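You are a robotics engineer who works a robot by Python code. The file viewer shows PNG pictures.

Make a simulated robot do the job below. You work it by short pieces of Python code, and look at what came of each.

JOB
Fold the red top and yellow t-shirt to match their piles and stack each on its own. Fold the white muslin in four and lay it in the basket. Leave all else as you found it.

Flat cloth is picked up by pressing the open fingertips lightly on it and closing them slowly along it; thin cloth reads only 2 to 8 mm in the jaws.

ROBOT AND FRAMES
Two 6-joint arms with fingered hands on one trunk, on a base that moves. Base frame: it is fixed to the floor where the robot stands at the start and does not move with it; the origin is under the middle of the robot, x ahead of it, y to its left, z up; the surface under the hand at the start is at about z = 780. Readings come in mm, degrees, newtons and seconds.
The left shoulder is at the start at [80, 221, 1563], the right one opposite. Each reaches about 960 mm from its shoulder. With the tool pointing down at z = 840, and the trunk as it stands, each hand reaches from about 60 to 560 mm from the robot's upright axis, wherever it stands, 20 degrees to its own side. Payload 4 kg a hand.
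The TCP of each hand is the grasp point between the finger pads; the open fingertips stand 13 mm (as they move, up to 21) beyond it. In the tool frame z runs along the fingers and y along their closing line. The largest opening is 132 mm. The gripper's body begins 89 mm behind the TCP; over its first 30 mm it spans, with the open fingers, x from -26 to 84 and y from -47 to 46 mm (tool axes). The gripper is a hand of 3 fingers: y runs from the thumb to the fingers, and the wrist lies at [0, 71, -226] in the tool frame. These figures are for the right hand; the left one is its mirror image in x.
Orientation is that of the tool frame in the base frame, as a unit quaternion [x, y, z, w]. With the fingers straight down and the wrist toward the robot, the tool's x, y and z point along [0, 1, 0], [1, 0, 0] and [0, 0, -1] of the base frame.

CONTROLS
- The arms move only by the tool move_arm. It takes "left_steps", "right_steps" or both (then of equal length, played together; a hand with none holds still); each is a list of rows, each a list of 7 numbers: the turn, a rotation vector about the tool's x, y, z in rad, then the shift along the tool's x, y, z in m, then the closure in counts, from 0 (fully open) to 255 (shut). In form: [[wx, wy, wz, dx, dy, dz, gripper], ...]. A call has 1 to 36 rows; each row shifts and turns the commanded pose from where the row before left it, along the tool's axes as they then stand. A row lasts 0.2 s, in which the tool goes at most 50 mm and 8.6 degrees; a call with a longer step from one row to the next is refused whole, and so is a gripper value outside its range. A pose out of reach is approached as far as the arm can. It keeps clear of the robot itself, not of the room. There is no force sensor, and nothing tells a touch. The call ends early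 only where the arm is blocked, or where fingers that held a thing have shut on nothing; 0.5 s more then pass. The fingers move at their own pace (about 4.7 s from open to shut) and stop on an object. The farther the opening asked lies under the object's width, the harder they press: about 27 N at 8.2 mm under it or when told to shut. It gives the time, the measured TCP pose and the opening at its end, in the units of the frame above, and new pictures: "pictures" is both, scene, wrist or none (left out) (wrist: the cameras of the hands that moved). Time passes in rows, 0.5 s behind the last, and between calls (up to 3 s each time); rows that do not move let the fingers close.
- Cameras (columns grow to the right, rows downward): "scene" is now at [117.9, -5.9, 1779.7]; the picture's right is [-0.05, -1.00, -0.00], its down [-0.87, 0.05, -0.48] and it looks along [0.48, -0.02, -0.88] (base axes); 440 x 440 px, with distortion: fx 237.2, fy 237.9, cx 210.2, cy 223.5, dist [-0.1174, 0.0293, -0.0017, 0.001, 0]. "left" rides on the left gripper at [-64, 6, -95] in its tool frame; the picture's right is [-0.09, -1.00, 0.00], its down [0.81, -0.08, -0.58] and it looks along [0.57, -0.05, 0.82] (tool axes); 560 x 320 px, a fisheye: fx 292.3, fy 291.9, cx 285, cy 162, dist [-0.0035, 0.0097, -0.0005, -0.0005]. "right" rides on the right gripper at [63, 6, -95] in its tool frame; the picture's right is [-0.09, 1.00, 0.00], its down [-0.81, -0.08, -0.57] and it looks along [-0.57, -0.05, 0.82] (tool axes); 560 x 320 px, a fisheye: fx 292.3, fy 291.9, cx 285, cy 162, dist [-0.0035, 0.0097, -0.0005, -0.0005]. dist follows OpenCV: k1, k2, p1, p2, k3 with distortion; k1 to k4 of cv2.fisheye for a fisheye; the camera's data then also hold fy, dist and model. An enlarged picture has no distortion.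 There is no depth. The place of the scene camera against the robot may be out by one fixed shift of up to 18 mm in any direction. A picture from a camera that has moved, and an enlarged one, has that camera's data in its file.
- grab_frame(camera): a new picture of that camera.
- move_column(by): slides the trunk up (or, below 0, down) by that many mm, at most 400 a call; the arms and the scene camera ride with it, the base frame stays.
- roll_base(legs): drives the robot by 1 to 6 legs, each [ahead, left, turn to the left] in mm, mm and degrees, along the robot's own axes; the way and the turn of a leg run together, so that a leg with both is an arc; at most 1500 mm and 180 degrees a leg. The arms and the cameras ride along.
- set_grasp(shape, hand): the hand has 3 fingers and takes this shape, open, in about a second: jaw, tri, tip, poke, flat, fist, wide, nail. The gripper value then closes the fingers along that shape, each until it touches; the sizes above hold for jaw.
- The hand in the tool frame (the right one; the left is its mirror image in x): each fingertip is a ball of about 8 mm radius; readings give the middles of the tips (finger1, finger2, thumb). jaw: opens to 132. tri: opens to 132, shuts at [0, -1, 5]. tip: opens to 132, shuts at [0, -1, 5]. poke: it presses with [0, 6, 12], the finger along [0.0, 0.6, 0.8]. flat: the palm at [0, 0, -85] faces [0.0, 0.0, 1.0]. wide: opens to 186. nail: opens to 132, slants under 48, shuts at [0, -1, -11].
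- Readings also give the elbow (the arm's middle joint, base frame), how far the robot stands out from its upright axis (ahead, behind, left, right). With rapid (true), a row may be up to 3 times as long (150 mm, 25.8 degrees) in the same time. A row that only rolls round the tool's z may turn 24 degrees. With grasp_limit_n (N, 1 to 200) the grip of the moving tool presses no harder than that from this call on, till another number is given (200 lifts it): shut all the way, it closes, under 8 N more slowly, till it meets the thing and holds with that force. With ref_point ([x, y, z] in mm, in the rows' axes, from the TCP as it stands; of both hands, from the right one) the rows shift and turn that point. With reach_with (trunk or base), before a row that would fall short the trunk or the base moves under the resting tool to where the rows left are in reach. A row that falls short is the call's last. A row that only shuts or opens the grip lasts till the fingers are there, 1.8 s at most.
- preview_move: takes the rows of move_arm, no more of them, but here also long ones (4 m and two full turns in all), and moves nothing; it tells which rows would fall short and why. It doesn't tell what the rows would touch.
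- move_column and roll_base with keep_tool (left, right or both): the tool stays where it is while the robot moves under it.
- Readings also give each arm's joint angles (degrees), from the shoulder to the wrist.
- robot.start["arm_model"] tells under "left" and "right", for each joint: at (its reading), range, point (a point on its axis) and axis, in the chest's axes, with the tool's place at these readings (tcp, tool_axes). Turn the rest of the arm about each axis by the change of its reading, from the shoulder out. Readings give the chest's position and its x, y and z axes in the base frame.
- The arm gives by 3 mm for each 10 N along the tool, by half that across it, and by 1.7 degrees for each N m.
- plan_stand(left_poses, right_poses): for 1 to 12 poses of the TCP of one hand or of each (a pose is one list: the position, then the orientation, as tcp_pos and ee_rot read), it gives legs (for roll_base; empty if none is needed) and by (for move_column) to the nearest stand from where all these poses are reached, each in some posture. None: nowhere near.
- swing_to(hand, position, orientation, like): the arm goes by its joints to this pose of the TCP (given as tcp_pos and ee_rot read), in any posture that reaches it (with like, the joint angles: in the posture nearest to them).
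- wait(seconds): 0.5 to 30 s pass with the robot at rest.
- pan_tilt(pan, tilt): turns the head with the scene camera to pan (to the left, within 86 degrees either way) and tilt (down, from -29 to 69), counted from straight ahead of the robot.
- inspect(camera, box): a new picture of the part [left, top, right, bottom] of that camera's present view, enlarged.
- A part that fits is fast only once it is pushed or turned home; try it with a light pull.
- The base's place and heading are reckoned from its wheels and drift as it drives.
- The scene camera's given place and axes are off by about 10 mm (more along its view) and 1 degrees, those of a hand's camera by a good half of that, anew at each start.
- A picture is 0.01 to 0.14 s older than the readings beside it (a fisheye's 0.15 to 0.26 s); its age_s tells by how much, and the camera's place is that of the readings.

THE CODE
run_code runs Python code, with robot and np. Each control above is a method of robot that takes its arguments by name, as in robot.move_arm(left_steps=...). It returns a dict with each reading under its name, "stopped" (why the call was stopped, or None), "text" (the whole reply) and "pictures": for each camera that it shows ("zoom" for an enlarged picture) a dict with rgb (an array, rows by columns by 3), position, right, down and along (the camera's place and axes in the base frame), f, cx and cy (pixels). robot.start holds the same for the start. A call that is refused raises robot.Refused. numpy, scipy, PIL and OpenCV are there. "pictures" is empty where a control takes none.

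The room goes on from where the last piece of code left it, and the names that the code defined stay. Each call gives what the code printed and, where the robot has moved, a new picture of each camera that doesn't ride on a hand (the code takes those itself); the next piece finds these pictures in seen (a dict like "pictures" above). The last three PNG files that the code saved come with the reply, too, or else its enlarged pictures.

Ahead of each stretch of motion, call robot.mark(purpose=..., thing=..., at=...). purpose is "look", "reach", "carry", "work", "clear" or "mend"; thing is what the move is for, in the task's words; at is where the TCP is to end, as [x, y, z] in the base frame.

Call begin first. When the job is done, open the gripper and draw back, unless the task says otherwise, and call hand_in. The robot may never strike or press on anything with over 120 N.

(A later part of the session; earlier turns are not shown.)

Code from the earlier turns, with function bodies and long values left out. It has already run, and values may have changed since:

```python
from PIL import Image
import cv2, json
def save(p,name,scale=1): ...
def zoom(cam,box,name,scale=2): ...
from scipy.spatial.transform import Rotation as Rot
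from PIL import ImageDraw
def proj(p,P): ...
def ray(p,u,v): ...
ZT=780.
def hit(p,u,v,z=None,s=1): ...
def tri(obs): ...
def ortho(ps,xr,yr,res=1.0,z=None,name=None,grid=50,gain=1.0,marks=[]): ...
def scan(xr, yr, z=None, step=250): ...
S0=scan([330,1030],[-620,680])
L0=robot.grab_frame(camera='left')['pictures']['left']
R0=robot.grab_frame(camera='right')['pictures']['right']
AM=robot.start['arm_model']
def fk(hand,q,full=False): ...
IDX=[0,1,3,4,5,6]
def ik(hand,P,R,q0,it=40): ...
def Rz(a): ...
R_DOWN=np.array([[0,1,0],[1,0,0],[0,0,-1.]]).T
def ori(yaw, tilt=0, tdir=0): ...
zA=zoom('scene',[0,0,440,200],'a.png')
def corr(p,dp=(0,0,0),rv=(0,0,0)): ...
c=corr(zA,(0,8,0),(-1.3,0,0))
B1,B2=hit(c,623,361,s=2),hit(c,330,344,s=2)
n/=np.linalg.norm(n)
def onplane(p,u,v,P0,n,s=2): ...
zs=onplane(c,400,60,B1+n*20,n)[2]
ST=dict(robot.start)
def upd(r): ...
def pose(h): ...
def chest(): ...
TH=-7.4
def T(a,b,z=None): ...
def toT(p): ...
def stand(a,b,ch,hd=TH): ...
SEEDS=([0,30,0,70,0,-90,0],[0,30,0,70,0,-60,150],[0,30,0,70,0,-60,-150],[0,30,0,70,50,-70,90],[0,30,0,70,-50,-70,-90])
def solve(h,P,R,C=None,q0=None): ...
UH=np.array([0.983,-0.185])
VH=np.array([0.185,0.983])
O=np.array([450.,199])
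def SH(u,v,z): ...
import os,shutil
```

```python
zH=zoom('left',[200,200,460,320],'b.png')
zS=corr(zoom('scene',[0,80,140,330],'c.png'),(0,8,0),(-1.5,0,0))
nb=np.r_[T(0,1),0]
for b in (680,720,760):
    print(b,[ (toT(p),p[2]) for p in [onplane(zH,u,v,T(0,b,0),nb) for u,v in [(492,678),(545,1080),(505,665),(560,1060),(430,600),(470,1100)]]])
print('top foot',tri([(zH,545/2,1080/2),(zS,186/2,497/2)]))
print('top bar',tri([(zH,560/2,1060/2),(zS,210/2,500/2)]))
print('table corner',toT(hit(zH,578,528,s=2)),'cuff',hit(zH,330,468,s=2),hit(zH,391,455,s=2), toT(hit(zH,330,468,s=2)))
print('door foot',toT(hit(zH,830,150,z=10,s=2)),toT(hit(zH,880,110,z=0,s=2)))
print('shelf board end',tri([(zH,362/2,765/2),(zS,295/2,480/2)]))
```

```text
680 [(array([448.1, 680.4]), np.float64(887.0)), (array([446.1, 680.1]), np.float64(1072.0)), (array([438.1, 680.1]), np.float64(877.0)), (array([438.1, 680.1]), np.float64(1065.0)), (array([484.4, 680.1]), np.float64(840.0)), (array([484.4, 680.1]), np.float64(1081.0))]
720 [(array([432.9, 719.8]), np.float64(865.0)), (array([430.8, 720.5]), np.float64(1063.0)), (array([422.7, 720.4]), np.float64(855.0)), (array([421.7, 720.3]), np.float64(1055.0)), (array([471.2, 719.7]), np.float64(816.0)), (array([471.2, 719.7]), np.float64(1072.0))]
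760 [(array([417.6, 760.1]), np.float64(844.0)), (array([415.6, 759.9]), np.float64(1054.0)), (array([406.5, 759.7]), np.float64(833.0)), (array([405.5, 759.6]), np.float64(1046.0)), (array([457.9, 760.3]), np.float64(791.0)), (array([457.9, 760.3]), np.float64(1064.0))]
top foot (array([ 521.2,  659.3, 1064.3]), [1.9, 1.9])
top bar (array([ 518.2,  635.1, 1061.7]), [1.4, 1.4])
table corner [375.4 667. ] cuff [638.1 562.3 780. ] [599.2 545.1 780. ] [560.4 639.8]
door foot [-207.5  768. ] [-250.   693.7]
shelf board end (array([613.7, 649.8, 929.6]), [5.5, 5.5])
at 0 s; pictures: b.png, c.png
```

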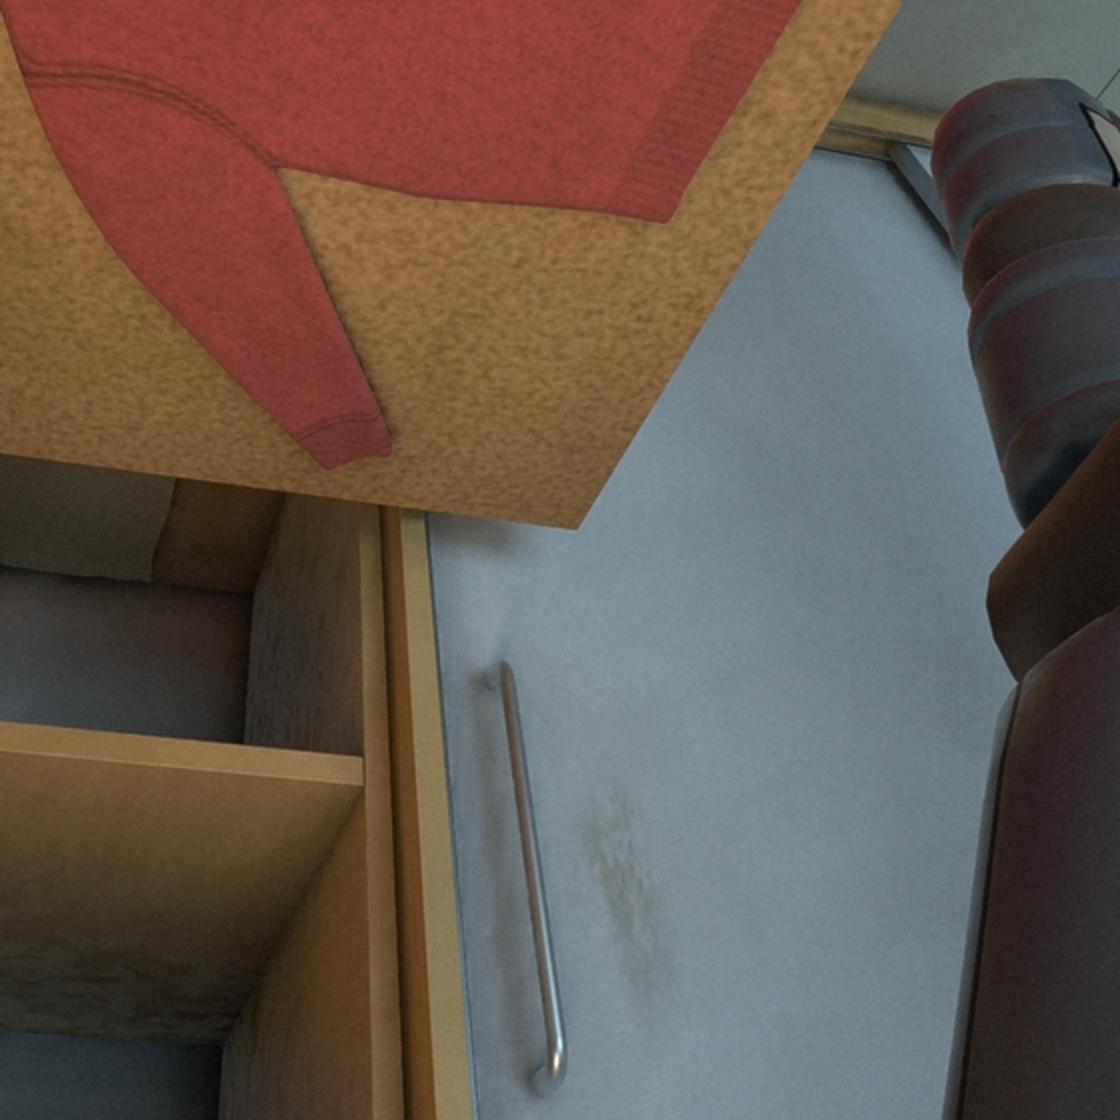

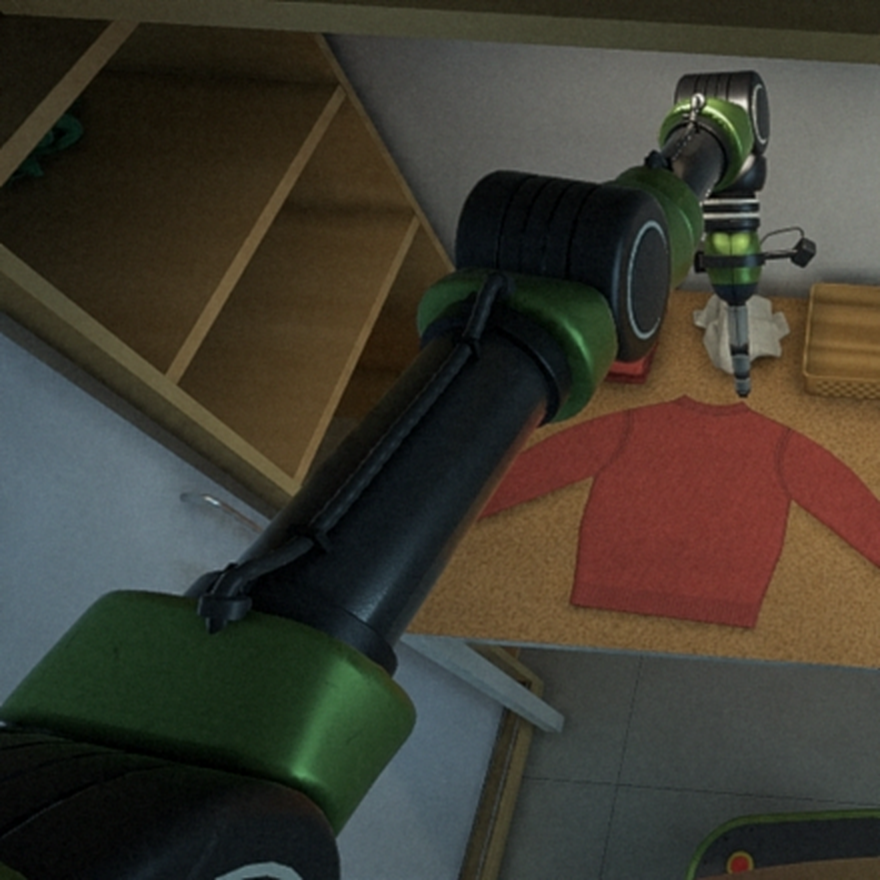

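```python
from scipy.interpolate import PchipInterpolator, CubicHermiteSpline
def K(P,yaw,g,tilt=0,tdir=0): return np.array([P[0],P[1],P[2],yaw,tilt*np.cos(np.radians(tdir)),tilt*np.sin(np.radians(tdir)),g],float)
def KR(k): return ori(k[3],np.hypot(k[4],k[5]),np.degrees(np.arctan2(k[5],k[4])))
def params(h,yawref,g):
    P,R=pose(h); z=R[:,2]; tilt=np.degrees(np.arccos(np.clip(-z[2],-1,1))); td=np.degrees(np.arctan2(z[1],z[0]))
    R0=ori(0,tilt,td)@R_DOWN.T; y=(R0.T@R)[:,1]; yaw=np.degrees(np.arctan2(y[1],y[0])); yaw=yawref+(yaw-yawref+180)%360-180
    return K(P,yaw,g,tilt,td)
CUR={h:params(h,0,0) for h in('left','right')}
def sync():
    for h in CUR: CUR[h]=params(h,CUR[h][3],CUR[h][6])
def plan(keys,n=None,v=35,w=7):
    # keys: {hand:[K,...]}; n rows per segment (None = from speed)
    m=len(next(iter(keys.values()))); n=list(n) if n is not None else [None]*m
    A={h:np.array([CUR[h]]+list(ks)) for h,ks in keys.items()}
    for i in range(m):
        if n[i] is None:
            c=1
            for a in A.values():
                c=max(c,np.linalg.norm(a[i+1,:3]-a[i,:3])/v,np.degrees(Rot.from_matrix(KR(a[i]).T@KR(a[i+1])).magnitude())/w,abs(a[i+1,3]-a[i,3])/w)
            n[i]=int(np.ceil(c))
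    for it in range(60):
        t=np.r_[0,np.cumsum(n)]; out={}; bad=set()
        for h,a in A.items():
            d=PchipInterpolator(t,a).derivative()(t); sl=np.diff(a,axis=0)/np.diff(t)[:,None]
            d[0]=0.5*sl[0]; d[-1]=0.5*sl[-1]
            tr=CubicHermiteSpline(t,a,d)(np.arange(t[-1]+1)); out[h]=tr
            for j in range(len(tr)-1):
                if np.linalg.norm(tr[j+1,:3]-tr[j,:3])>48 or np.degrees(Rot.from_matrix(KR(tr[j]).T@KR(tr[j+1])).magnitude())>8.3: bad.add(np.searchsorted(t,j,'right')-1)
        if not bad: return out
        for b in bad: n[b]+=1
def rows(tr):
    o=[]
    for a,b in zip(tr[:-1],tr[1:]):
        Ra=KR(a); o.append([*map(float,Rot.from_matrix(Ra.T@KR(b)).as_rotvec()),*map(float,Ra.T@(b[:3]-a[:3])/1000),float(np.clip(round(b[6]),0,255))])
    return o
def check(trs,C=None,verbose=True):
    ok=True
    for h,tr in trs.items():
        q=np.array(ST[h+'_joint angles'],float); c,Rc=C or chest(); Q=[];bad=[]
        for j,k in enumerate(tr):
            q,e=ik(h,Rc.T@(k[:3]-c),Rc.T@KR(k),q); Q.append(q)
            if e>3: bad.append((j,round(e)))
        Q=np.array(Q)[:,IDX]
        if verbose or bad: print(h,len(tr)-1,'rows; min',np.round(Q.min(0)),'max',np.round(Q.max(0)),'maxstep',np.round(np.abs(np.diff(Q,axis=0)).max()),'bad',bad)
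        ok&=not bad
    return ok
def prev(trs):
    r=robot.preview_move(**{h+'_steps':rows(tr)[:36] for h,tr in trs.items()}); print(r['text']); return r
TIPS=[]; PICS=[]
def show(hs=('left','right')):
    for h in hs:
        print(h,'pos',ST[h+'_tcp_pos'],'cmd',np.round(CUR[h],1),'w',ST[h+'_gripper_width'],'tips',ST[h+'_fingertips'],'q',ST[h+'_joint angles'])
    print('base',ST['robot x, y, heading'],'chest',ST['chest position'],'t',ST['clock'])
def run(trs,quiet=False,**kw):
    rw={h:rows(tr) for h,tr in trs.items()}; N=len(next(iter(rw.values()))); nch=int(np.ceil(N/36)); e=np.round(np.linspace(0,N,nch+1)).astype(int)
    for i0,i1 in zip(e[:-1],e[1:]):
        r=upd(robot.move_arm(**{h+'_steps':x[i0:i1] for h,x in rw.items()},**kw))
        for h in trs:
            CUR[h]=trs[h][i1].copy(); TIPS.append((h,CUR[h][6],ST[h+'_gripper_width'],ST[h+'_fingertips'],ST[h+'_shape']))
        if r['stopped']:
            print('STOPPED',r['stopped']); print(r['text']); sync(); break
    if not quiet: show(list(trs))
    return r
def go(keys,n=None,v=35,w=7,quiet=False,**kw):
    trs=plan(keys,n,v,w)
    if not check(trs,verbose=False): raise Exception('unreachable by model')
    return run(trs,quiet,**kw)
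def mark(p,t,at): robot.mark(purpose=p,thing=t,at=[float(round(x,1)) for x in at[:3]])
trs=plan({'left':[K([445,340,1015],-56,165)],'right':[K([380,-450,1075],49,195)]})
check(trs); r=prev(trs)
```

```text
left 11 rows; min [ -14.    5.    2.   -8. -110.   -8.] max [  8.  81. 100. 153. 115. 138.] maxstep 219.0 bad [(0, 14), (1, 746), (2, 660), (3, 646), (4, 648), (5, 638), (6, 135), (7, 115), (8, 86), (9, 57), (10, 32), (11, 12)]
right 11 rows; min [  22.    4.   53.  -45. -115.  -97.] max [  27.   25.  111.  -15. -115.  -23.] maxstep 9.0 bad [(1, 9), (2, 20), (3, 30), (4, 37), (5, 40), (6, 39), (7, 35), (8, 30), (9, 24), (10, 18), (11, 14)]
left hand would fall short: row 1, 2, 3, 4, 5, 6, 7, 8, 9, 10, 11 (row 1: joint 3 at its end (1 is at the shoulder); short by 16.0 mm and 2.0 degrees; no clear posture reaches the last pose from here; it does with the base -100.0 mm ahead and 0.0 to the left; it does with the tool turned by [15.0, -3.0, 0.0] degrees about the base axes; with reach_with the robot looks for a place from which the rows are in reach)
right hand would fall short: row 1, 2, 3, 4, 5, 6, 7, 8, 9, 10, 11 (row 1: joint 5 at its end (1 is at the shoulder); short by 11.0 mm and 2.0 degrees; no clear posture reaches the last pose from here; it does with the base 100.0 mm ahead and 0.0 to the left; it does with the tool turned by [1.0, -15.0, 0.0] degrees about the base axes; with reach_with the robot looks for a place from which the rows are in reach)
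left fingertips at the last pose, as now bent (base frame): [[473.0, 274.0, 1011.0], [492.0, 287.0, 1011.0], [399.0, 404.0, 1012.0]]
right fingertips at the last pose, as now bent (base frame): [[418.0, -385.0, 1071.0], [436.0, -401.0, 1071.0], [329.0, -506.0, 1072.0]]
at 0 s; pictures: scene
```

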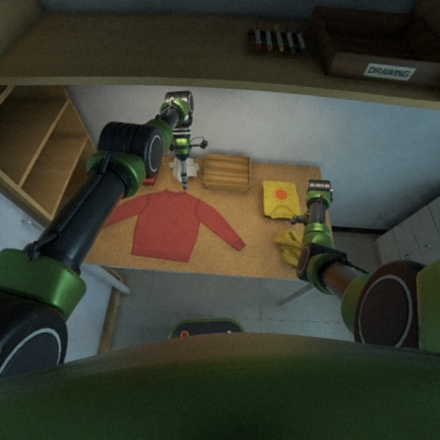

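```python
def ik(hand,P,R,q0,it=40):
    q=np.array(q0,float); rg=np.array(AM[hand]['range']); best=(q.copy(),1e9)
    for k in range(it):
        p,r,pts,axs=fk(hand,q,True)
        e=np.r_[P-p,200*cv2.Rodrigues(R@r.T)[0].ravel()]; ne=np.linalg.norm(e)
        if ne<best[1]: best=(q.copy(),ne)
        if ne<0.3: break
        J=np.array([np.r_[np.cross(axs[i],p-pts[i]),200*axs[i]] for i in IDX]).T
        for _ in range(2):
            dq=np.degrees(J.T@np.linalg.solve(J@J.T+(25+ne*5)*np.eye(6),e))
            lim=((q[IDX]<=rg[IDX,0])&(dq<0))|((q[IDX]>=rg[IDX,1])&(dq>0))
            if not lim.any(): break
            J[:,lim]=0
        dq*=min(1,15/max(1e-9,np.abs(dq).max()))
        q[IDX]+=dq; q=np.clip(q,rg[:,0],rg[:,1])
    return best
trs=plan({'left':[K([640,110,1085],-10,40,9,-5),K([445,340,1015],-56,165,16,15)],'right':[K([470,-420,935],8,40,9,-25),K([400,-450,1070],49,195,32,-35)]})
check(trs); r=prev(trs)
C=(np.array([5.5,-1.5,1450]),np.eye(3))
for h in trs:
    k=trs[h][-1].copy();k[2]-=113; print(solve(h,k[:3],KR(k),C))
```

```text
left 11 rows; min [ -14.   52.    2.  -40. -115.  -44.] max [   3.   69.   10.   10. -103.   15.] maxstep 8.0 bad [(0, 3), (1, 18), (2, 42), (3, 59), (4, 77), (5, 94), (6, 111), (7, 126), (8, 140), (9, 152), (10, 161), (11, 168)]
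right 11 rows; min [  21.  -13.   53.  -45. -115.  -68.] max [ 22.  25. 122. -15. -92. -23.] maxstep 12.0 bad [(1, 3)]
left hand would fall short: row 1, 2, 3, 4, 5, 6, 7, 8, 9, 10, 11 (row 1: joint 3 at its end (1 is at the shoulder); short by 28.0 mm and 6.0 degrees; another posture of the arm reaches the last pose; with reach_with the robot looks for a place from which the rows are in reach)
right hand would fall short: row 1, 2, 3, 4, 5 (row 1: joint 5 at its end (1 is at the shoulder); short by 15.0 mm and 4.0 degrees; another posture of the arm reaches the last pose; with reach_with the robot looks for a place from which the rows are in reach)
left fingertips at the last pose, as now bent (base frame): [[473.0, 274.0, 1015.0], [492.0, 287.0, 1021.0], [401.0, 404.0, 1005.0]]
right fingertips at the last pose, as now bent (base frame): [[441.0, -387.0, 1065.0], [456.0, -401.0, 1078.0], [352.0, -507.0, 1064.0]]
(array([   7.,   -5.,    0.,  110.,  -39., -106.,  -69.]), np.float64(0.1))
(array([ 22., -13.,   0., 122., -45., -92., -68.]), np.float64(0.0))
at 0 s; pictures: scene
```

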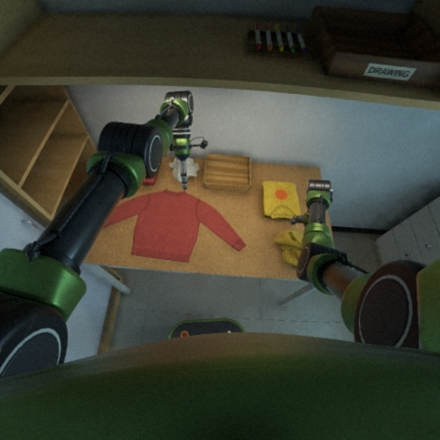

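```python
q0=np.array(ST['left_joint angles']); q1=np.array([7,-5,0,110,-39,-106,-69.])
for s in np.linspace(0,1,6):
    p,r,pts,ax=fk('left',q0+(q1-q0)*s,True); c=chest()[0]; print(np.round(p+c),'wrist',np.round(pts[5]+c),'elbow',np.round(pts[3]+c))
trs=plan({'right':[K([490,-414,915],3,20,11,-22),K([400,-450,1070],49,195,32,-35)]},n=[2,8])
check(trs); r=prev(trs)
```

```text
[ 678.   60. 1117.] wrist [ 747.   61. 1343.] elbow [ 432.  136. 1460.]
[ 695.  116. 1054.] wrist [ 729.  113. 1288.] elbow [ 400.  168. 1372.]
[ 677.  177. 1010.] wrist [ 684.  165. 1246.] elbow [ 345.  196. 1296.]
[626. 236. 987.] wrist [ 613.  209. 1222.] elbow [ 270.  217. 1238.]
[546. 291. 989.] wrist [ 524.  243. 1219.] elbow [ 181.  226. 1201.]
[ 446.  337. 1016.] wrist [ 424.  263. 1240.] elbow [  86.  221. 1187.]
right 10 rows; min [  20.  -13.   53.  -45. -115.  -68.] max [ 22.  25. 122. -15. -92. -23.] maxstep 9.0 bad []
every row is in reach
right fingertips at the last pose, as now bent (base frame): [[441.0, -387.0, 1065.0], [456.0, -401.0, 1077.0], [352.0, -508.0, 1064.0]]
at 0 s; pictures: scene
```

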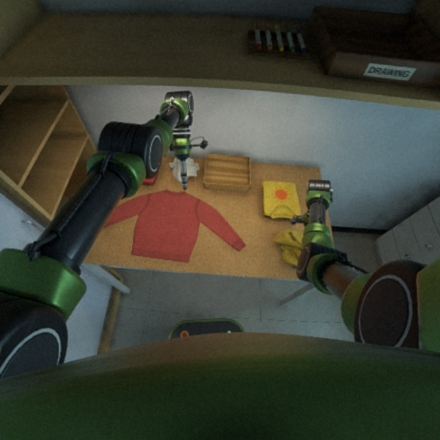

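```python
def snap(cams=('left','right')):
    o={}
    for c in cams:
        p=robot.grab_frame(camera=c)['pictures'][c]; p['cam']=c; p['base']=list(ST['robot x, y, heading']); p['head']=list(ST['head pan, tilt']); o[c]=p; PICS.append(p)
    return o
def swing(h,k,like):
    r=upd(robot.swing_to(hand=h,position=list(map(float,k[:3])),orientation=list(map(float,Rot.from_matrix(KR(k)).as_quat())),like=list(map(float,like))))
    g=CUR[h][6]; CUR[h]=k.copy(); CUR[h][6]=g; print(r['stopped']); return r
def roll_to(a,b,hd=TH,**kw):
    x,y,h=ST['robot x, y, heading']; d=np.r_[T(a,b)-[x,y],0]; l=Rz(-(h+hd)/2)@d
    r=upd(robot.roll_base(legs=[[float(l[0]),float(l[1]),float(hd-h)]],**kw)); 
    if 'keep_tool' not in kw:
        for hh in CUR: CUR[hh][3]+=hd-h
    sync(); print('roll',r['stopped'],ST['robot x, y, heading'],toT(ST['robot x, y, heading'])); return r
def column(by,**kw):
    r=upd(robot.move_column(by=float(by),**kw)); sync(); print('column',r['stopped'],ST['chest position']); return r
for p,c in((L0,'left'),(R0,'right')): p['cam']=c; p['base']=[0,0,0]; PICS.append(p)
mark('reach','red top',[445,340,1015])
swing('left',K([445,340,1015],-56,0,16,15),q1)
kl=CUR['left'].copy(); kl2=kl.copy(); kl[6]=50; kl2[6]=165
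go({'right':[K([490,-414,915],3,20,11,-22),K([400,-450,1070],49,195,32,-35)],'left':[kl,kl2]},n=[2,9])
mark('reach','red top',T(545,570,900))
column(-113)
roll_to(100,230)
show()
P1=snap(); save(P1['left'],'b.png',2)
S1=scan([400,1100],[-400,650]); ortho(S1,[350,1130],[-450,700],1.0,name='a.png',gain=1.3)
```

```text
None
right pos [398.5, -449.1, 1071.5] cmd [ 400.  -450.  1070.    49.    26.2  -18.4  195. ] w 32.5 tips [[11.9, 23.3, 5.3], [-12.5, 22.5, 4.8], [-0.3, -23.4, 3.5]] q [21.7, -13.4, 0.0, 122.7, -44.8, -92.8, -68.0]
left pos [444.9, 340.4, 1014.7] cmd [ 445.   340.  1015.   -56.    15.5    4.1  165. ] w 46.4 tips [[-12.4, 30.5, 5.1], [12.1, 31.2, 4.7], [0.0, -31.8, 4.3]] q [7.4, -5.1, 0.0, 110.1, -39.0, -105.7, -68.6]
base [-0.0, -0.4, -0.2] chest [2.0, -0.1, 1563.4] t 7.6
column None [2.2, -0.1, 1450.2]
roll None [129.3, 218.4, -7.7] [100.1 233.2]
left pos [616.6, 496.3, 902.3] cmd [616.6 496.3 902.3 -63.8  15.9   2.1 165. ] w 46.4 tips [[-12.4, 30.5, 5.1], [12.1, 31.2, 4.7], [0.0, -31.8, 4.3]] q [7.4, -5.1, 0.0, 110.1, -39.0, -105.8, -68.6]
right pos [463.8, -279.7, 958.1] cmd [ 463.8 -279.7  958.1   41.1   23.4  -21.8  195. ] w 32.5 tips [[12.3, 23.9, 5.4], [-11.8, 23.5, 5.4], [0.1, -25.1, 4.5]] q [21.7, -13.5, 0.0, 122.7, -44.8, -92.6, -67.9]
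base [129.3, 218.4, -7.7] chest [131.6, 218.3, 1450.6] t 12.1
at 12 s; pictures: scene, b.png, a.png
```

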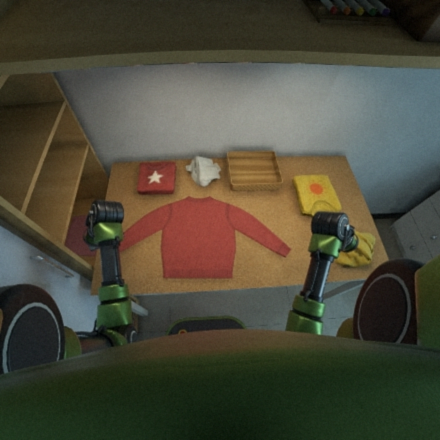

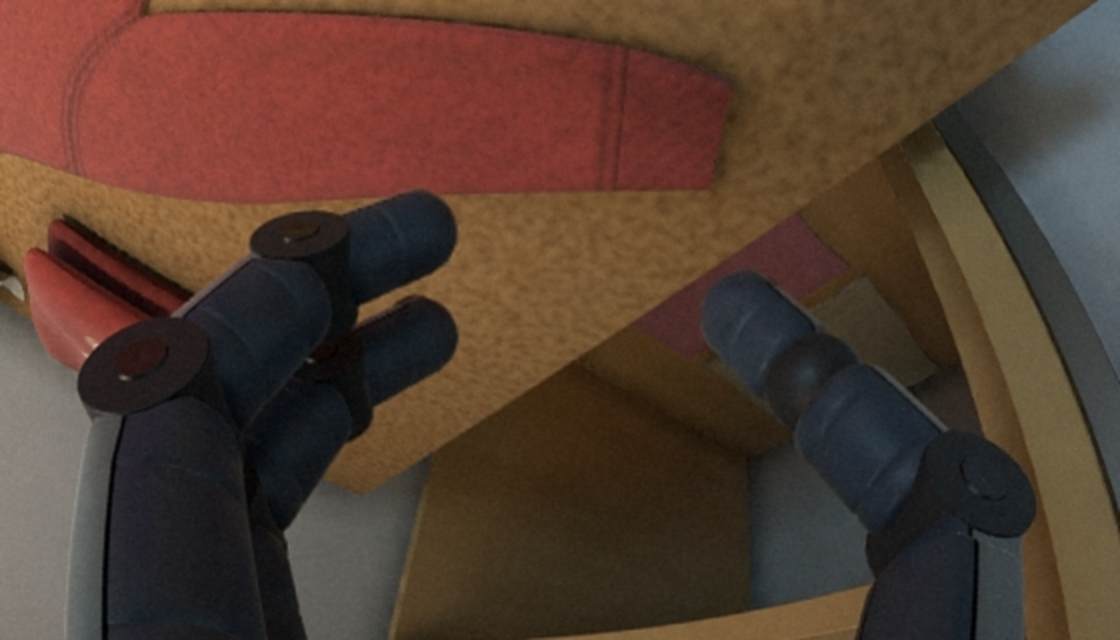

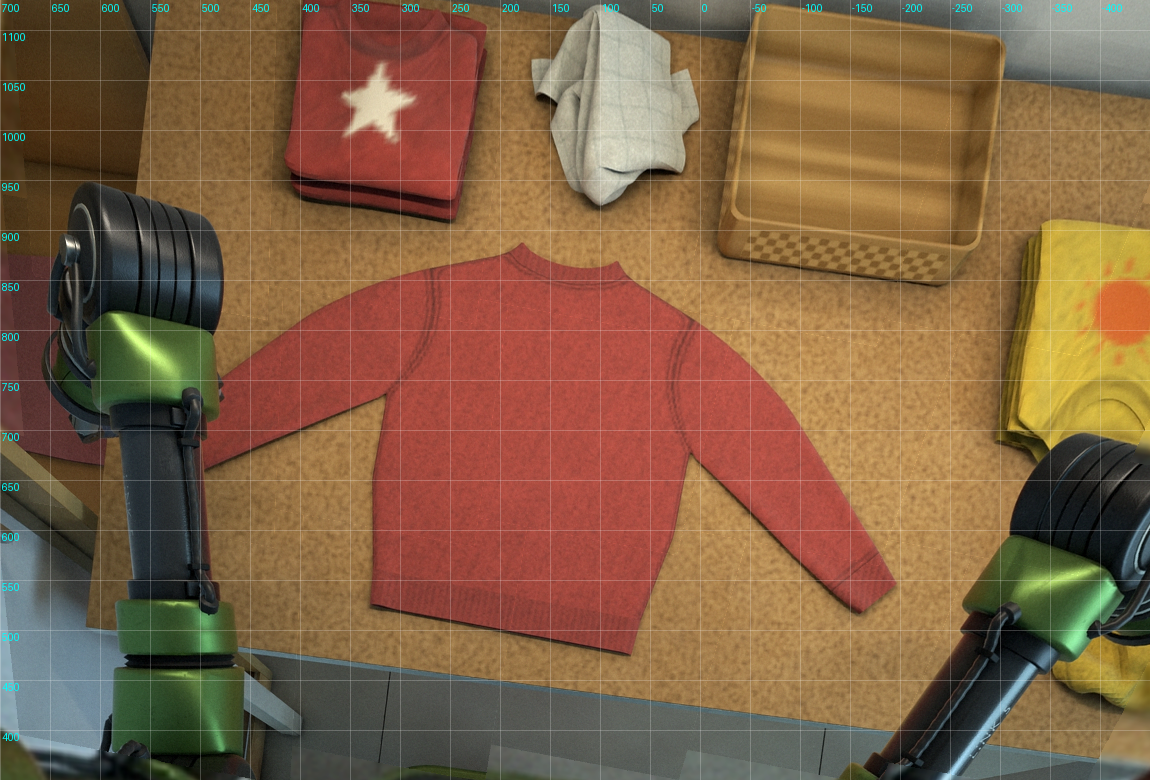

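```python
from scipy.optimize import least_squares
CAL={'scene':np.array([0,25,0,-1.0,0,0.]),'left':np.zeros(6),'right':np.zeros(6)}
def cc(p,cam=None,cal=None):
    # calibrated copy; p['ref'] = axes of the unzoomed camera
    cam=cam or p['cam']; x=(cal or CAL)[cam]; M=p.get('ref',None)
    if M is None: M=np.array([p['right'],p['down'],p['along']]).T
    D=M@Rot.from_rotvec(np.radians(x[3:])).as_matrix()@M.T
    q=dict(p); q['position']=p['position']+M@x[:3]
    for k in('right','down','along'): q[k]=D@p[k]
    return q
def tag(ps,cam='scene'):
    M=np.array([ps[0]['right'],ps[0]['down'],ps[0]['along']]).T
    for p in ps: p['ref']=M; p['cam']=cam
    return ps
tag(S0);tag(S1)
print(S1[0]['along'],S1[1]['along'],S1[5]['along'],S1[1]['f'])
ortho([cc(p) for p in S1],[350,1130],[-450,700],1.5,name='a.png',gain=1.3)
ortho([cc(P1['left'])],[450,950],[200,700],0.7,name='b.png',gain=1.3)
save(P1['right'],'c.png',2)
```

```text
[ 0.4773 -0.0895 -0.8741] [ 0.4773 -0.0895 -0.8741] [ 0.4773 -0.0895 -0.8741] 1311.2
at 12 s; pictures: a.png, b.png, c.png
```

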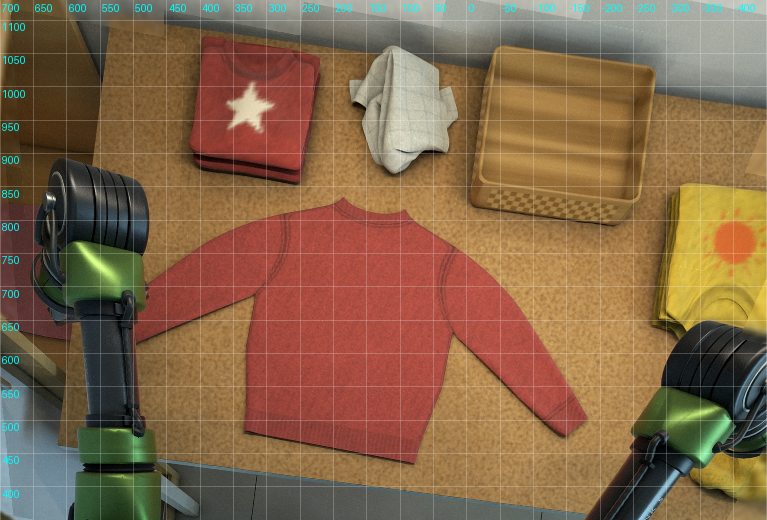

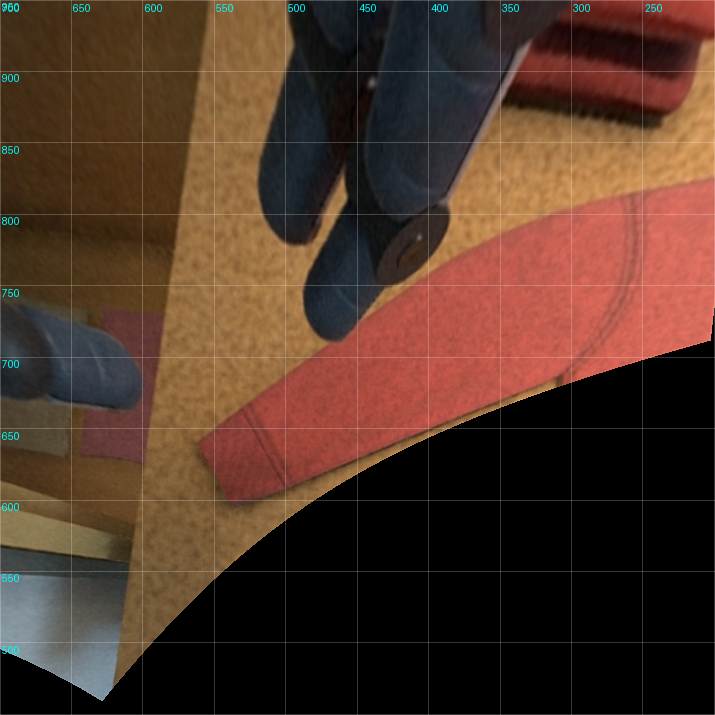

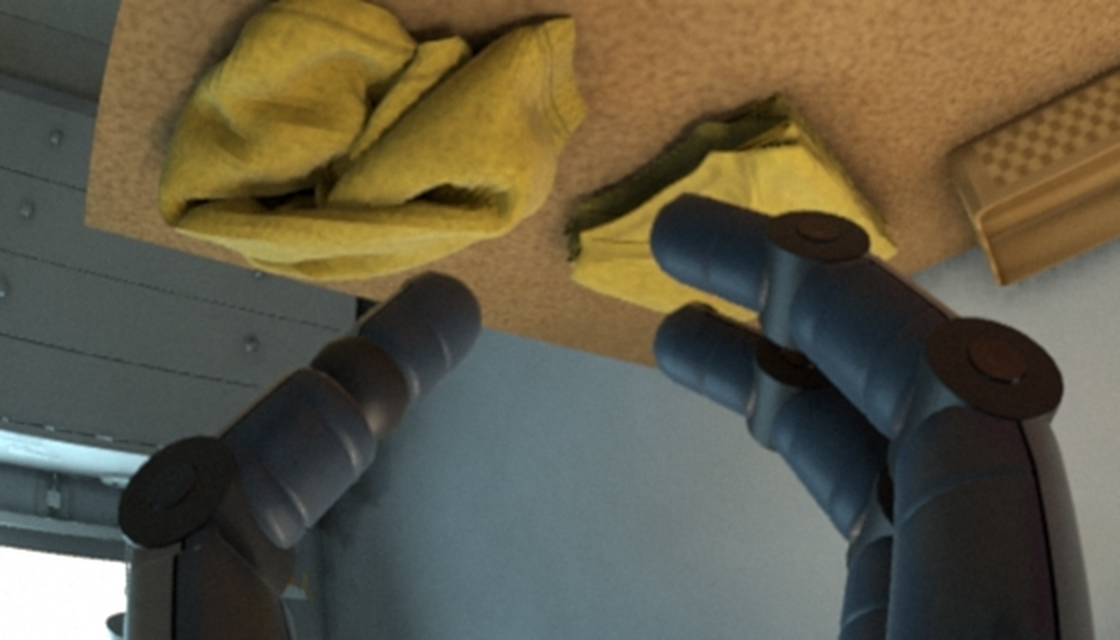

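```python
def tiles(cam,boxes):
    p=robot.grab_frame(camera=cam)['pictures'][cam]
    return tag([p]+[robot.inspect(camera=cam,box=b)['pictures']['zoom'] for b in boxes],cam)
XR=(280,1100);YR=(-680,680)
VIEWS=[dict(ps=S0,st=0),dict(ps=[L0],st=0),dict(ps=[R0],st=0),dict(ps=S1,st=1),dict(ps=[P1['left']],st=1),dict(ps=[P1['right']],st=1)]
def odo(p,o,c):
    q=dict(p);R=Rz(o[2]);c=np.r_[c[:2],0];q['position']=R@(p['position']-c)+c+[o[0],o[1],0]
    for k in('right','down','along'): q[k]=R@p[k]
    return q
STANDS={0:np.array([0,0,0.]),1:np.array(ST['robot x, y, heading'])}
ODO={0:np.zeros(3),1:np.zeros(3)}
def vp(v,p,cal=None,od=None): return odo(cc(p,cal=cal),(od or ODO)[v['st']],STANDS[v['st']])
def vortho(v):
    o=ortho([vp(v,p) for p in v['ps']],XR,YR,1.0); hsv=cv2.cvtColor(cv2.GaussianBlur(o,(0,0),2),cv2.COLOR_RGB2HSV)
    m=((hsv[...,0]>=9)&(hsv[...,0]<=20)&(hsv[...,1]>80)&(hsv[...,2]>50))
    X,Y=np.meshgrid(np.arange(XR[1],XR[0],-1.),np.arange(YR[1],YR[0],-1.),indexing='ij')
    a=X*np.cos(np.radians(TH))+Y*np.sin(np.radians(TH)); b=-X*np.sin(np.radians(TH))+Y*np.cos(np.radians(TH))
    m&=(a>385)&(a<1000)&(b<655)&(b>-555)&~((a>790)&(b<130)&(b>-200))
    g=np.log(cv2.cvtColor(o,cv2.COLOR_RGB2GRAY).astype(np.float32)+5); g=cv2.GaussianBlur(g,(0,0),1.3)-cv2.GaussianBlur(g,(0,0),6)
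    return g,m
def match(V,pairs=None,S=22,H=22):
    O_=[vortho(v) for v in V]; out=[]
    for i in range(len(V)):
        for j in range(i+1,len(V)):
            if pairs and not pairs(i,j): continue
            (g1,m1),(g2,m2)=O_[i],O_[j]; n=0; ds=[]
            for r in range(H+S,g1.shape[0]-H-S,25):
                for c in range(H+S,g1.shape[1]-H-S,25):
                    if m1[r-H:r+H,c-H:c+H].mean()<.98 or m2[r-H:r+H,c-H:c+H].mean()<.9: continue
                    res=cv2.matchTemplate(g2[r-H-S:r+H+S+1,c-H-S:c+H+S+1],g1[r-H:r+H+1,c-H:c+H+1],cv2.TM_CCOEFF_NORMED)
                    _,mx,_,(u,w)=cv2.minMaxLoc(res)
                    if mx<0.6 or u in(0,2*S) or w in(0,2*S): continue
                    du=u-S+0.5*(res[w,u-1]-res[w,u+1])/(res[w,u-1]-2*mx+res[w,u+1]); dw=w-S+0.5*(res[w-1,u]-res[w+1,u])/(res[w-1,u]-2*mx+res[w+1,u])
                    A=np.array([XR[1]-r,YR[1]-c,ZT]);B=A-[dw,du,0]; ds.append((B-A)[:2])
                    def loc(v,P):
                        q=vp(v,v['ps'][0]); d=P-q['position']; return np.array([d@q['right'],d@q['down'],d@q['along']])
                    out.append((i,j,loc(V[i],A),loc(V[j],B)))
            if ds: print(i,j,len(ds),np.round(np.median(ds,0),1),np.round(np.std(ds,0),1))
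    return out
M=match(VIEWS)
zl=zoom('left',[150,70,430,210],'a.png'); zr=zoom('right',[170,70,410,210],'b.png')
for h,zz,nm in(('left',zl,'a.png'),('right',zr,'b.png')):
    P,R=pose(h); im=Image.open(nm); d=ImageDraw.Draw(im)
    for t in ST[h+'_fingertips']:
        X=P+R@np.array(t); uv,_=proj(zz,X); rr=2*zz['f']*8/((X-zz['position'])@zz['along']); u,v=uv*2+.5; d.ellipse([u-rr,v-rr,u+rr,v+rr],outline=(0,255,0))
    im.save(nm)
```

```text
0 1 46 [ 3.5 -1.6] [4.4 3. ]
0 3 153 [3.5 6.5] [1.1 2.3]
0 4 2 [ 10.8 -10.1] [0.1 0.3]
0 5 19 [ 2.7 -2.6] [1.  2.8]
1 3 56 [-0.1  3.8] [5.2 3.6]
1 4 5 [-4.   2.9] [0.7 3.3]
3 4 3 [  4.4 -10.1] [0.3 1.2]
3 5 13 [ 0.3 -8.6] [0.7 2.3]
at 12 s; pictures: a.png, b.png
```

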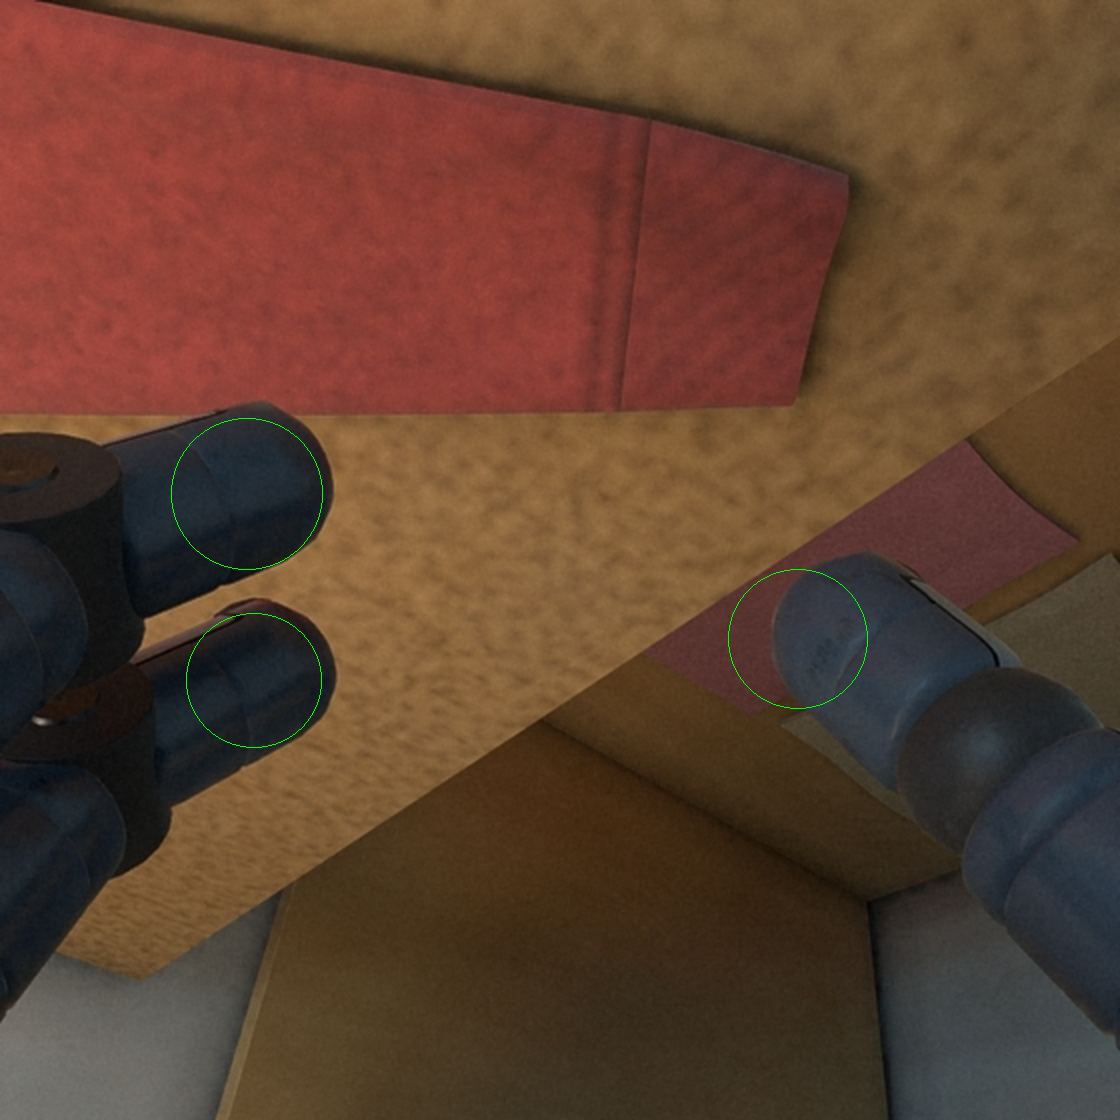

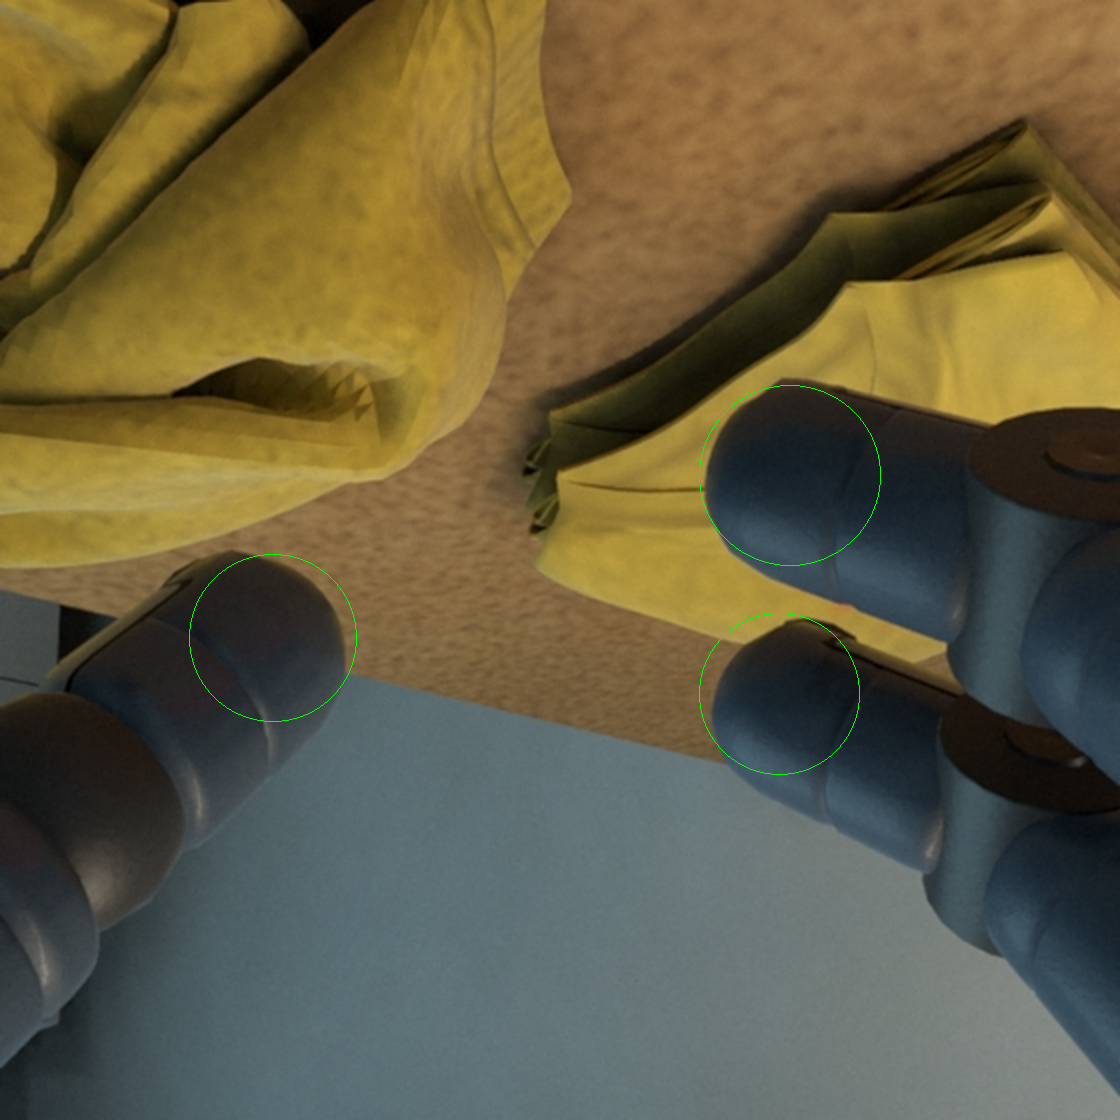

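```python
TIPOBS=[]
for h,zz,uvs in(('left',zl,[(256,487),(266,672),(846,628)]),('right',zr,[(795,474),(792,700),(262,640)])):
    P,R=pose(h); zz['cam']=h
    for t,uv in zip(ST[h+'_fingertips'],uvs): TIPOBS.append((zz,P+R@np.array(t),np.array(uv)/2-.25))
def ba(V,M,verbose=True):
    global ZT
    sts=sorted(s for s in STANDS if s>0)
    def un(x): return {'scene':x[:6],'left':x[6:12],'right':x[12:18]},x[18],{0:np.zeros(3),**{s:x[19+3*i:22+3*i] for i,s in enumerate(sts)}}
    I=np.array([m[0] for m in M]);J=np.array([m[1] for m in M]);DA=np.array([m[2] for m in M]);DB=np.array([m[3] for m in M])
    def f(x):
        cal,z,od=un(x); Q=[vp(v,v['ps'][0],cal,od) for v in V]
        Ps=np.array([q['position'] for q in Q]);Ms=np.array([np.array([q['right'],q['down'],q['along']]).T for q in Q])
        def h(I,D):
            d=np.einsum('nij,nj->ni',Ms[I],D); return Ps[I]+d*((z-Ps[I][:,2])/d[:,2])[:,None]
        r=[((h(I,DA)-h(J,DB))[:,:2]/2.0).ravel()]
        for p,X,uv in TIPOBS: r.append((proj(cc(p,cal=cal),X)[0]-uv)/(p['f']/120*1.0))
        r+=[x[:6]/[12,12,15,.8,.8,.8],x[6:12]/[3,3,4,.5,.5,.5],x[12:18]/[3,3,4,.5,.5,.5],[(z-780)/6]]
        r.append(x[19:]/np.tile([4,4,.4],len(sts)))
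        return np.concatenate(r)
    x0=np.r_[CAL['scene'],CAL['left'],CAL['right'],ZT,np.concatenate([ODO[s] for s in sts])]
    s=least_squares(f,x0,loss='soft_l1',f_scale=1.5); cal,z,od=un(s.x); sd=np.sqrt(np.diag(np.linalg.inv(s.jac.T@s.jac)))
    CAL.update(cal);ODO.update(od);ZT=float(z)
    if verbose: print({k:np.round(v,2) for k,v in CAL.items()},'ZT',round(ZT,1),'+-',round(sd[18],1),{k:np.round(v,2) for k,v in ODO.items()},'rms',np.round(np.sqrt(np.mean((2*s.fun[:2*len(M)])**2)),2),'med',np.round(np.median(np.abs(2*s.fun[:2*len(M)])),2))
VIEWS[4]['ps']=tiles('left',[[0,0,200,160],[180,0,380,160],[360,0,560,160],[120,100,330,260]])
VIEWS[5]['ps']=tiles('right',[[0,0,200,160],[180,0,380,160],[360,0,560,160]])
ba(VIEWS,M)
M=match(VIEWS,S=10,H=16); ba(VIEWS,M)
M=match(VIEWS,S=6,H=16); ba(VIEWS,M)
```

```text
{'scene': array([ -8.65,  19.18, -25.96,  -1.1 ,   0.77,  -0.3 ]), 'left': array([-3.71, -0.16,  6.32, -0.38,  0.75, -0.16]), 'right': array([ 1.31, -2.09,  6.56, -0.82, -0.46,  0.56])} ZT 781.0 +- 1.2 {0: array([0., 0., 0.]), 1: array([-3.1 , -4.63,  0.22])} rms 0.45 med 0.16
0 1 61 [0.2 0. ] [0.3 0.4]
0 2 1 [5.  0.1] [0. 0.]
0 3 191 [ 0.2 -0.1] [0.2 0.2]
0 4 11 [-0.5 -0. ] [0.6 1. ]
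0 5 55 [0.6 0.1] [0.7 0.8]
1 3 82 [-0.1 -0.2] [0.7 0.6]
1 4 19 [-1.2 -0.2] [0.5 0.7]
2 3 3 [-1.6  4.6] [0.6 1.3]
2 5 3 [-4. -2.] [0.4 0.4]
3 4 14 [-0.5 -0.2] [0.5 0.8]
3 5 47 [0.5 0.3] [0.8 1.5]
{'scene': array([ -6.77,  17.7 , -27.59,  -1.14,   0.7 ,  -0.5 ]), 'left': array([-2.95, -0.63,  5.96, -0.46,  0.76, -0.33]), 'right': array([ 1.46, -1.96, 11.55, -0.75, -0.15,  0.56])} ZT 781.2 +- 0.8 {0: array([0., 0., 0.]), 1: array([-3.51, -3.83,  0.21])} rms 0.41 med 0.16
0 1 60 [0.2 0.1] [0.3 0.3]
0 2 1 [ 2.3 -0.3] [0. 0.]
0 3 189 [ 0.3 -0.1] [0.2 0.2]
0 4 10 [ 0.2 -0.1] [0.5 0.8]
0 5 57 [ 0.3 -0. ] [0.4 0.5]
1 3 80 [ 0.1 -0.1] [0.6 0.4]
1 4 19 [-0.2 -0. ] [0.5 0.6]
2 3 5 [0.2 0.9] [1.2 0.9]
2 5 4 [-1.1 -0.7] [0.3 0.3]
3 4 13 [-0.1  0. ] [0.3 0.6]
3 5 48 [0.  0.2] [0.3 0.3]
{'scene': array([ -6.6 ,  17.84, -27.4 ,  -1.13,   0.7 ,  -0.49]), 'left': array([-3.18, -0.82,  5.98, -0.46,  0.78, -0.34]), 'right': array([ 1.61, -1.72, 11.42, -0.69, -0.24,  0.57])} ZT 781.1 +- 0.8 {0: array([0., 0., 0.]), 1: array([-3.5 , -3.87,  0.22])} rms 0.41 med 0.15
at 12 s; pictures: 073_zoom.png, 074_zoom.png, 075_zoom.png
```

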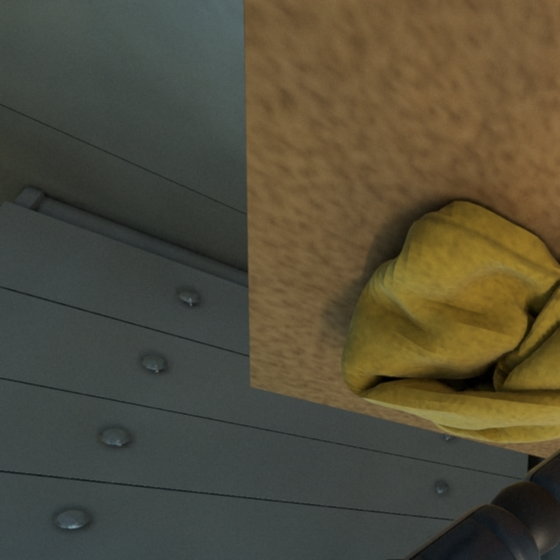

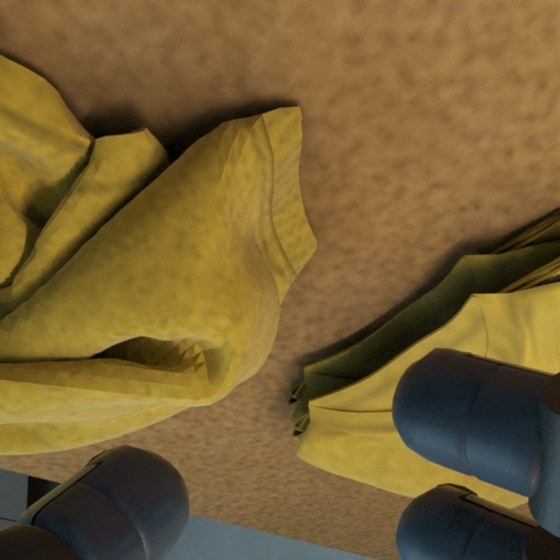

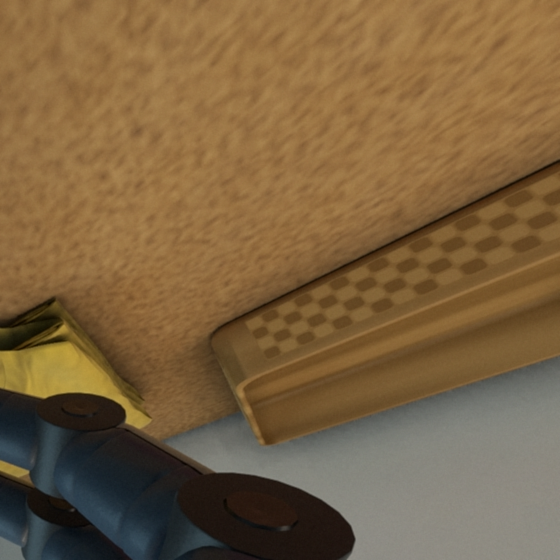

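```python
def cur(p,st=0):
    # an older picture (taken at stand st) brought into the frame as the robot reckons it now
    q=odo(cc(p),ODO[st],STANDS[st]); o=ODO[NOW]; c=np.r_[STANDS[NOW][:2],0]; R=Rz(-o[2]); q2=dict(q)
    q2['position']=R@(q['position']-c-[o[0],o[1],0])+c
    for k in('right','down','along'): q2[k]=R@q[k]
    return q2
NOW=1
def sweep(A,B,c,half,zs):
    sc=[]
    for z in zs:
        xr=(c[0]-half,c[0]+half);yr=(c[1]-half,c[1]+half)
        g=[cv2.cvtColor(ortho(v,xr,yr,1.0,z=z),cv2.COLOR_RGB2GRAY).astype(np.float32) for v in(A,B)]
        g=[cv2.GaussianBlur(x,(0,0),1.5)-cv2.GaussianBlur(x,(0,0),10) for x in g]
        sc.append(cv2.matchTemplate(g[0],g[1],cv2.TM_CCOEFF_NORMED)[0,0])
    i=int(np.argmax(sc)); return zs[i],round(float(sc[i]),2)
S1c=[cc(p) for p in S1]; S0c=[cur(p,0) for p in S0]
print('sun',sweep(S1c,S0c,(760,-385),60,np.arange(781,850,1.)))
print('star',sweep(S1c,[cur(L0,0)],(925,345),22,np.arange(781,850,1.)))
ortho(S1c,[400,880],[-220,600],0.7,z=784,name='a.png',gain=1.3)
ortho(S1c,[820,1090],[200,470],0.35,z=812,name='b.png',gain=1.5)
ortho([cc(p) for p in VIEWS[4]['ps']],[560,700],[470,610],0.2,z=784,name='c.png',gain=1.3,grid=10)
```

```text
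sun (np.float64(816.0), 0.97)
star (np.float64(830.0), 0.8)
at 12 s; pictures: a.png, b.png, c.png
```

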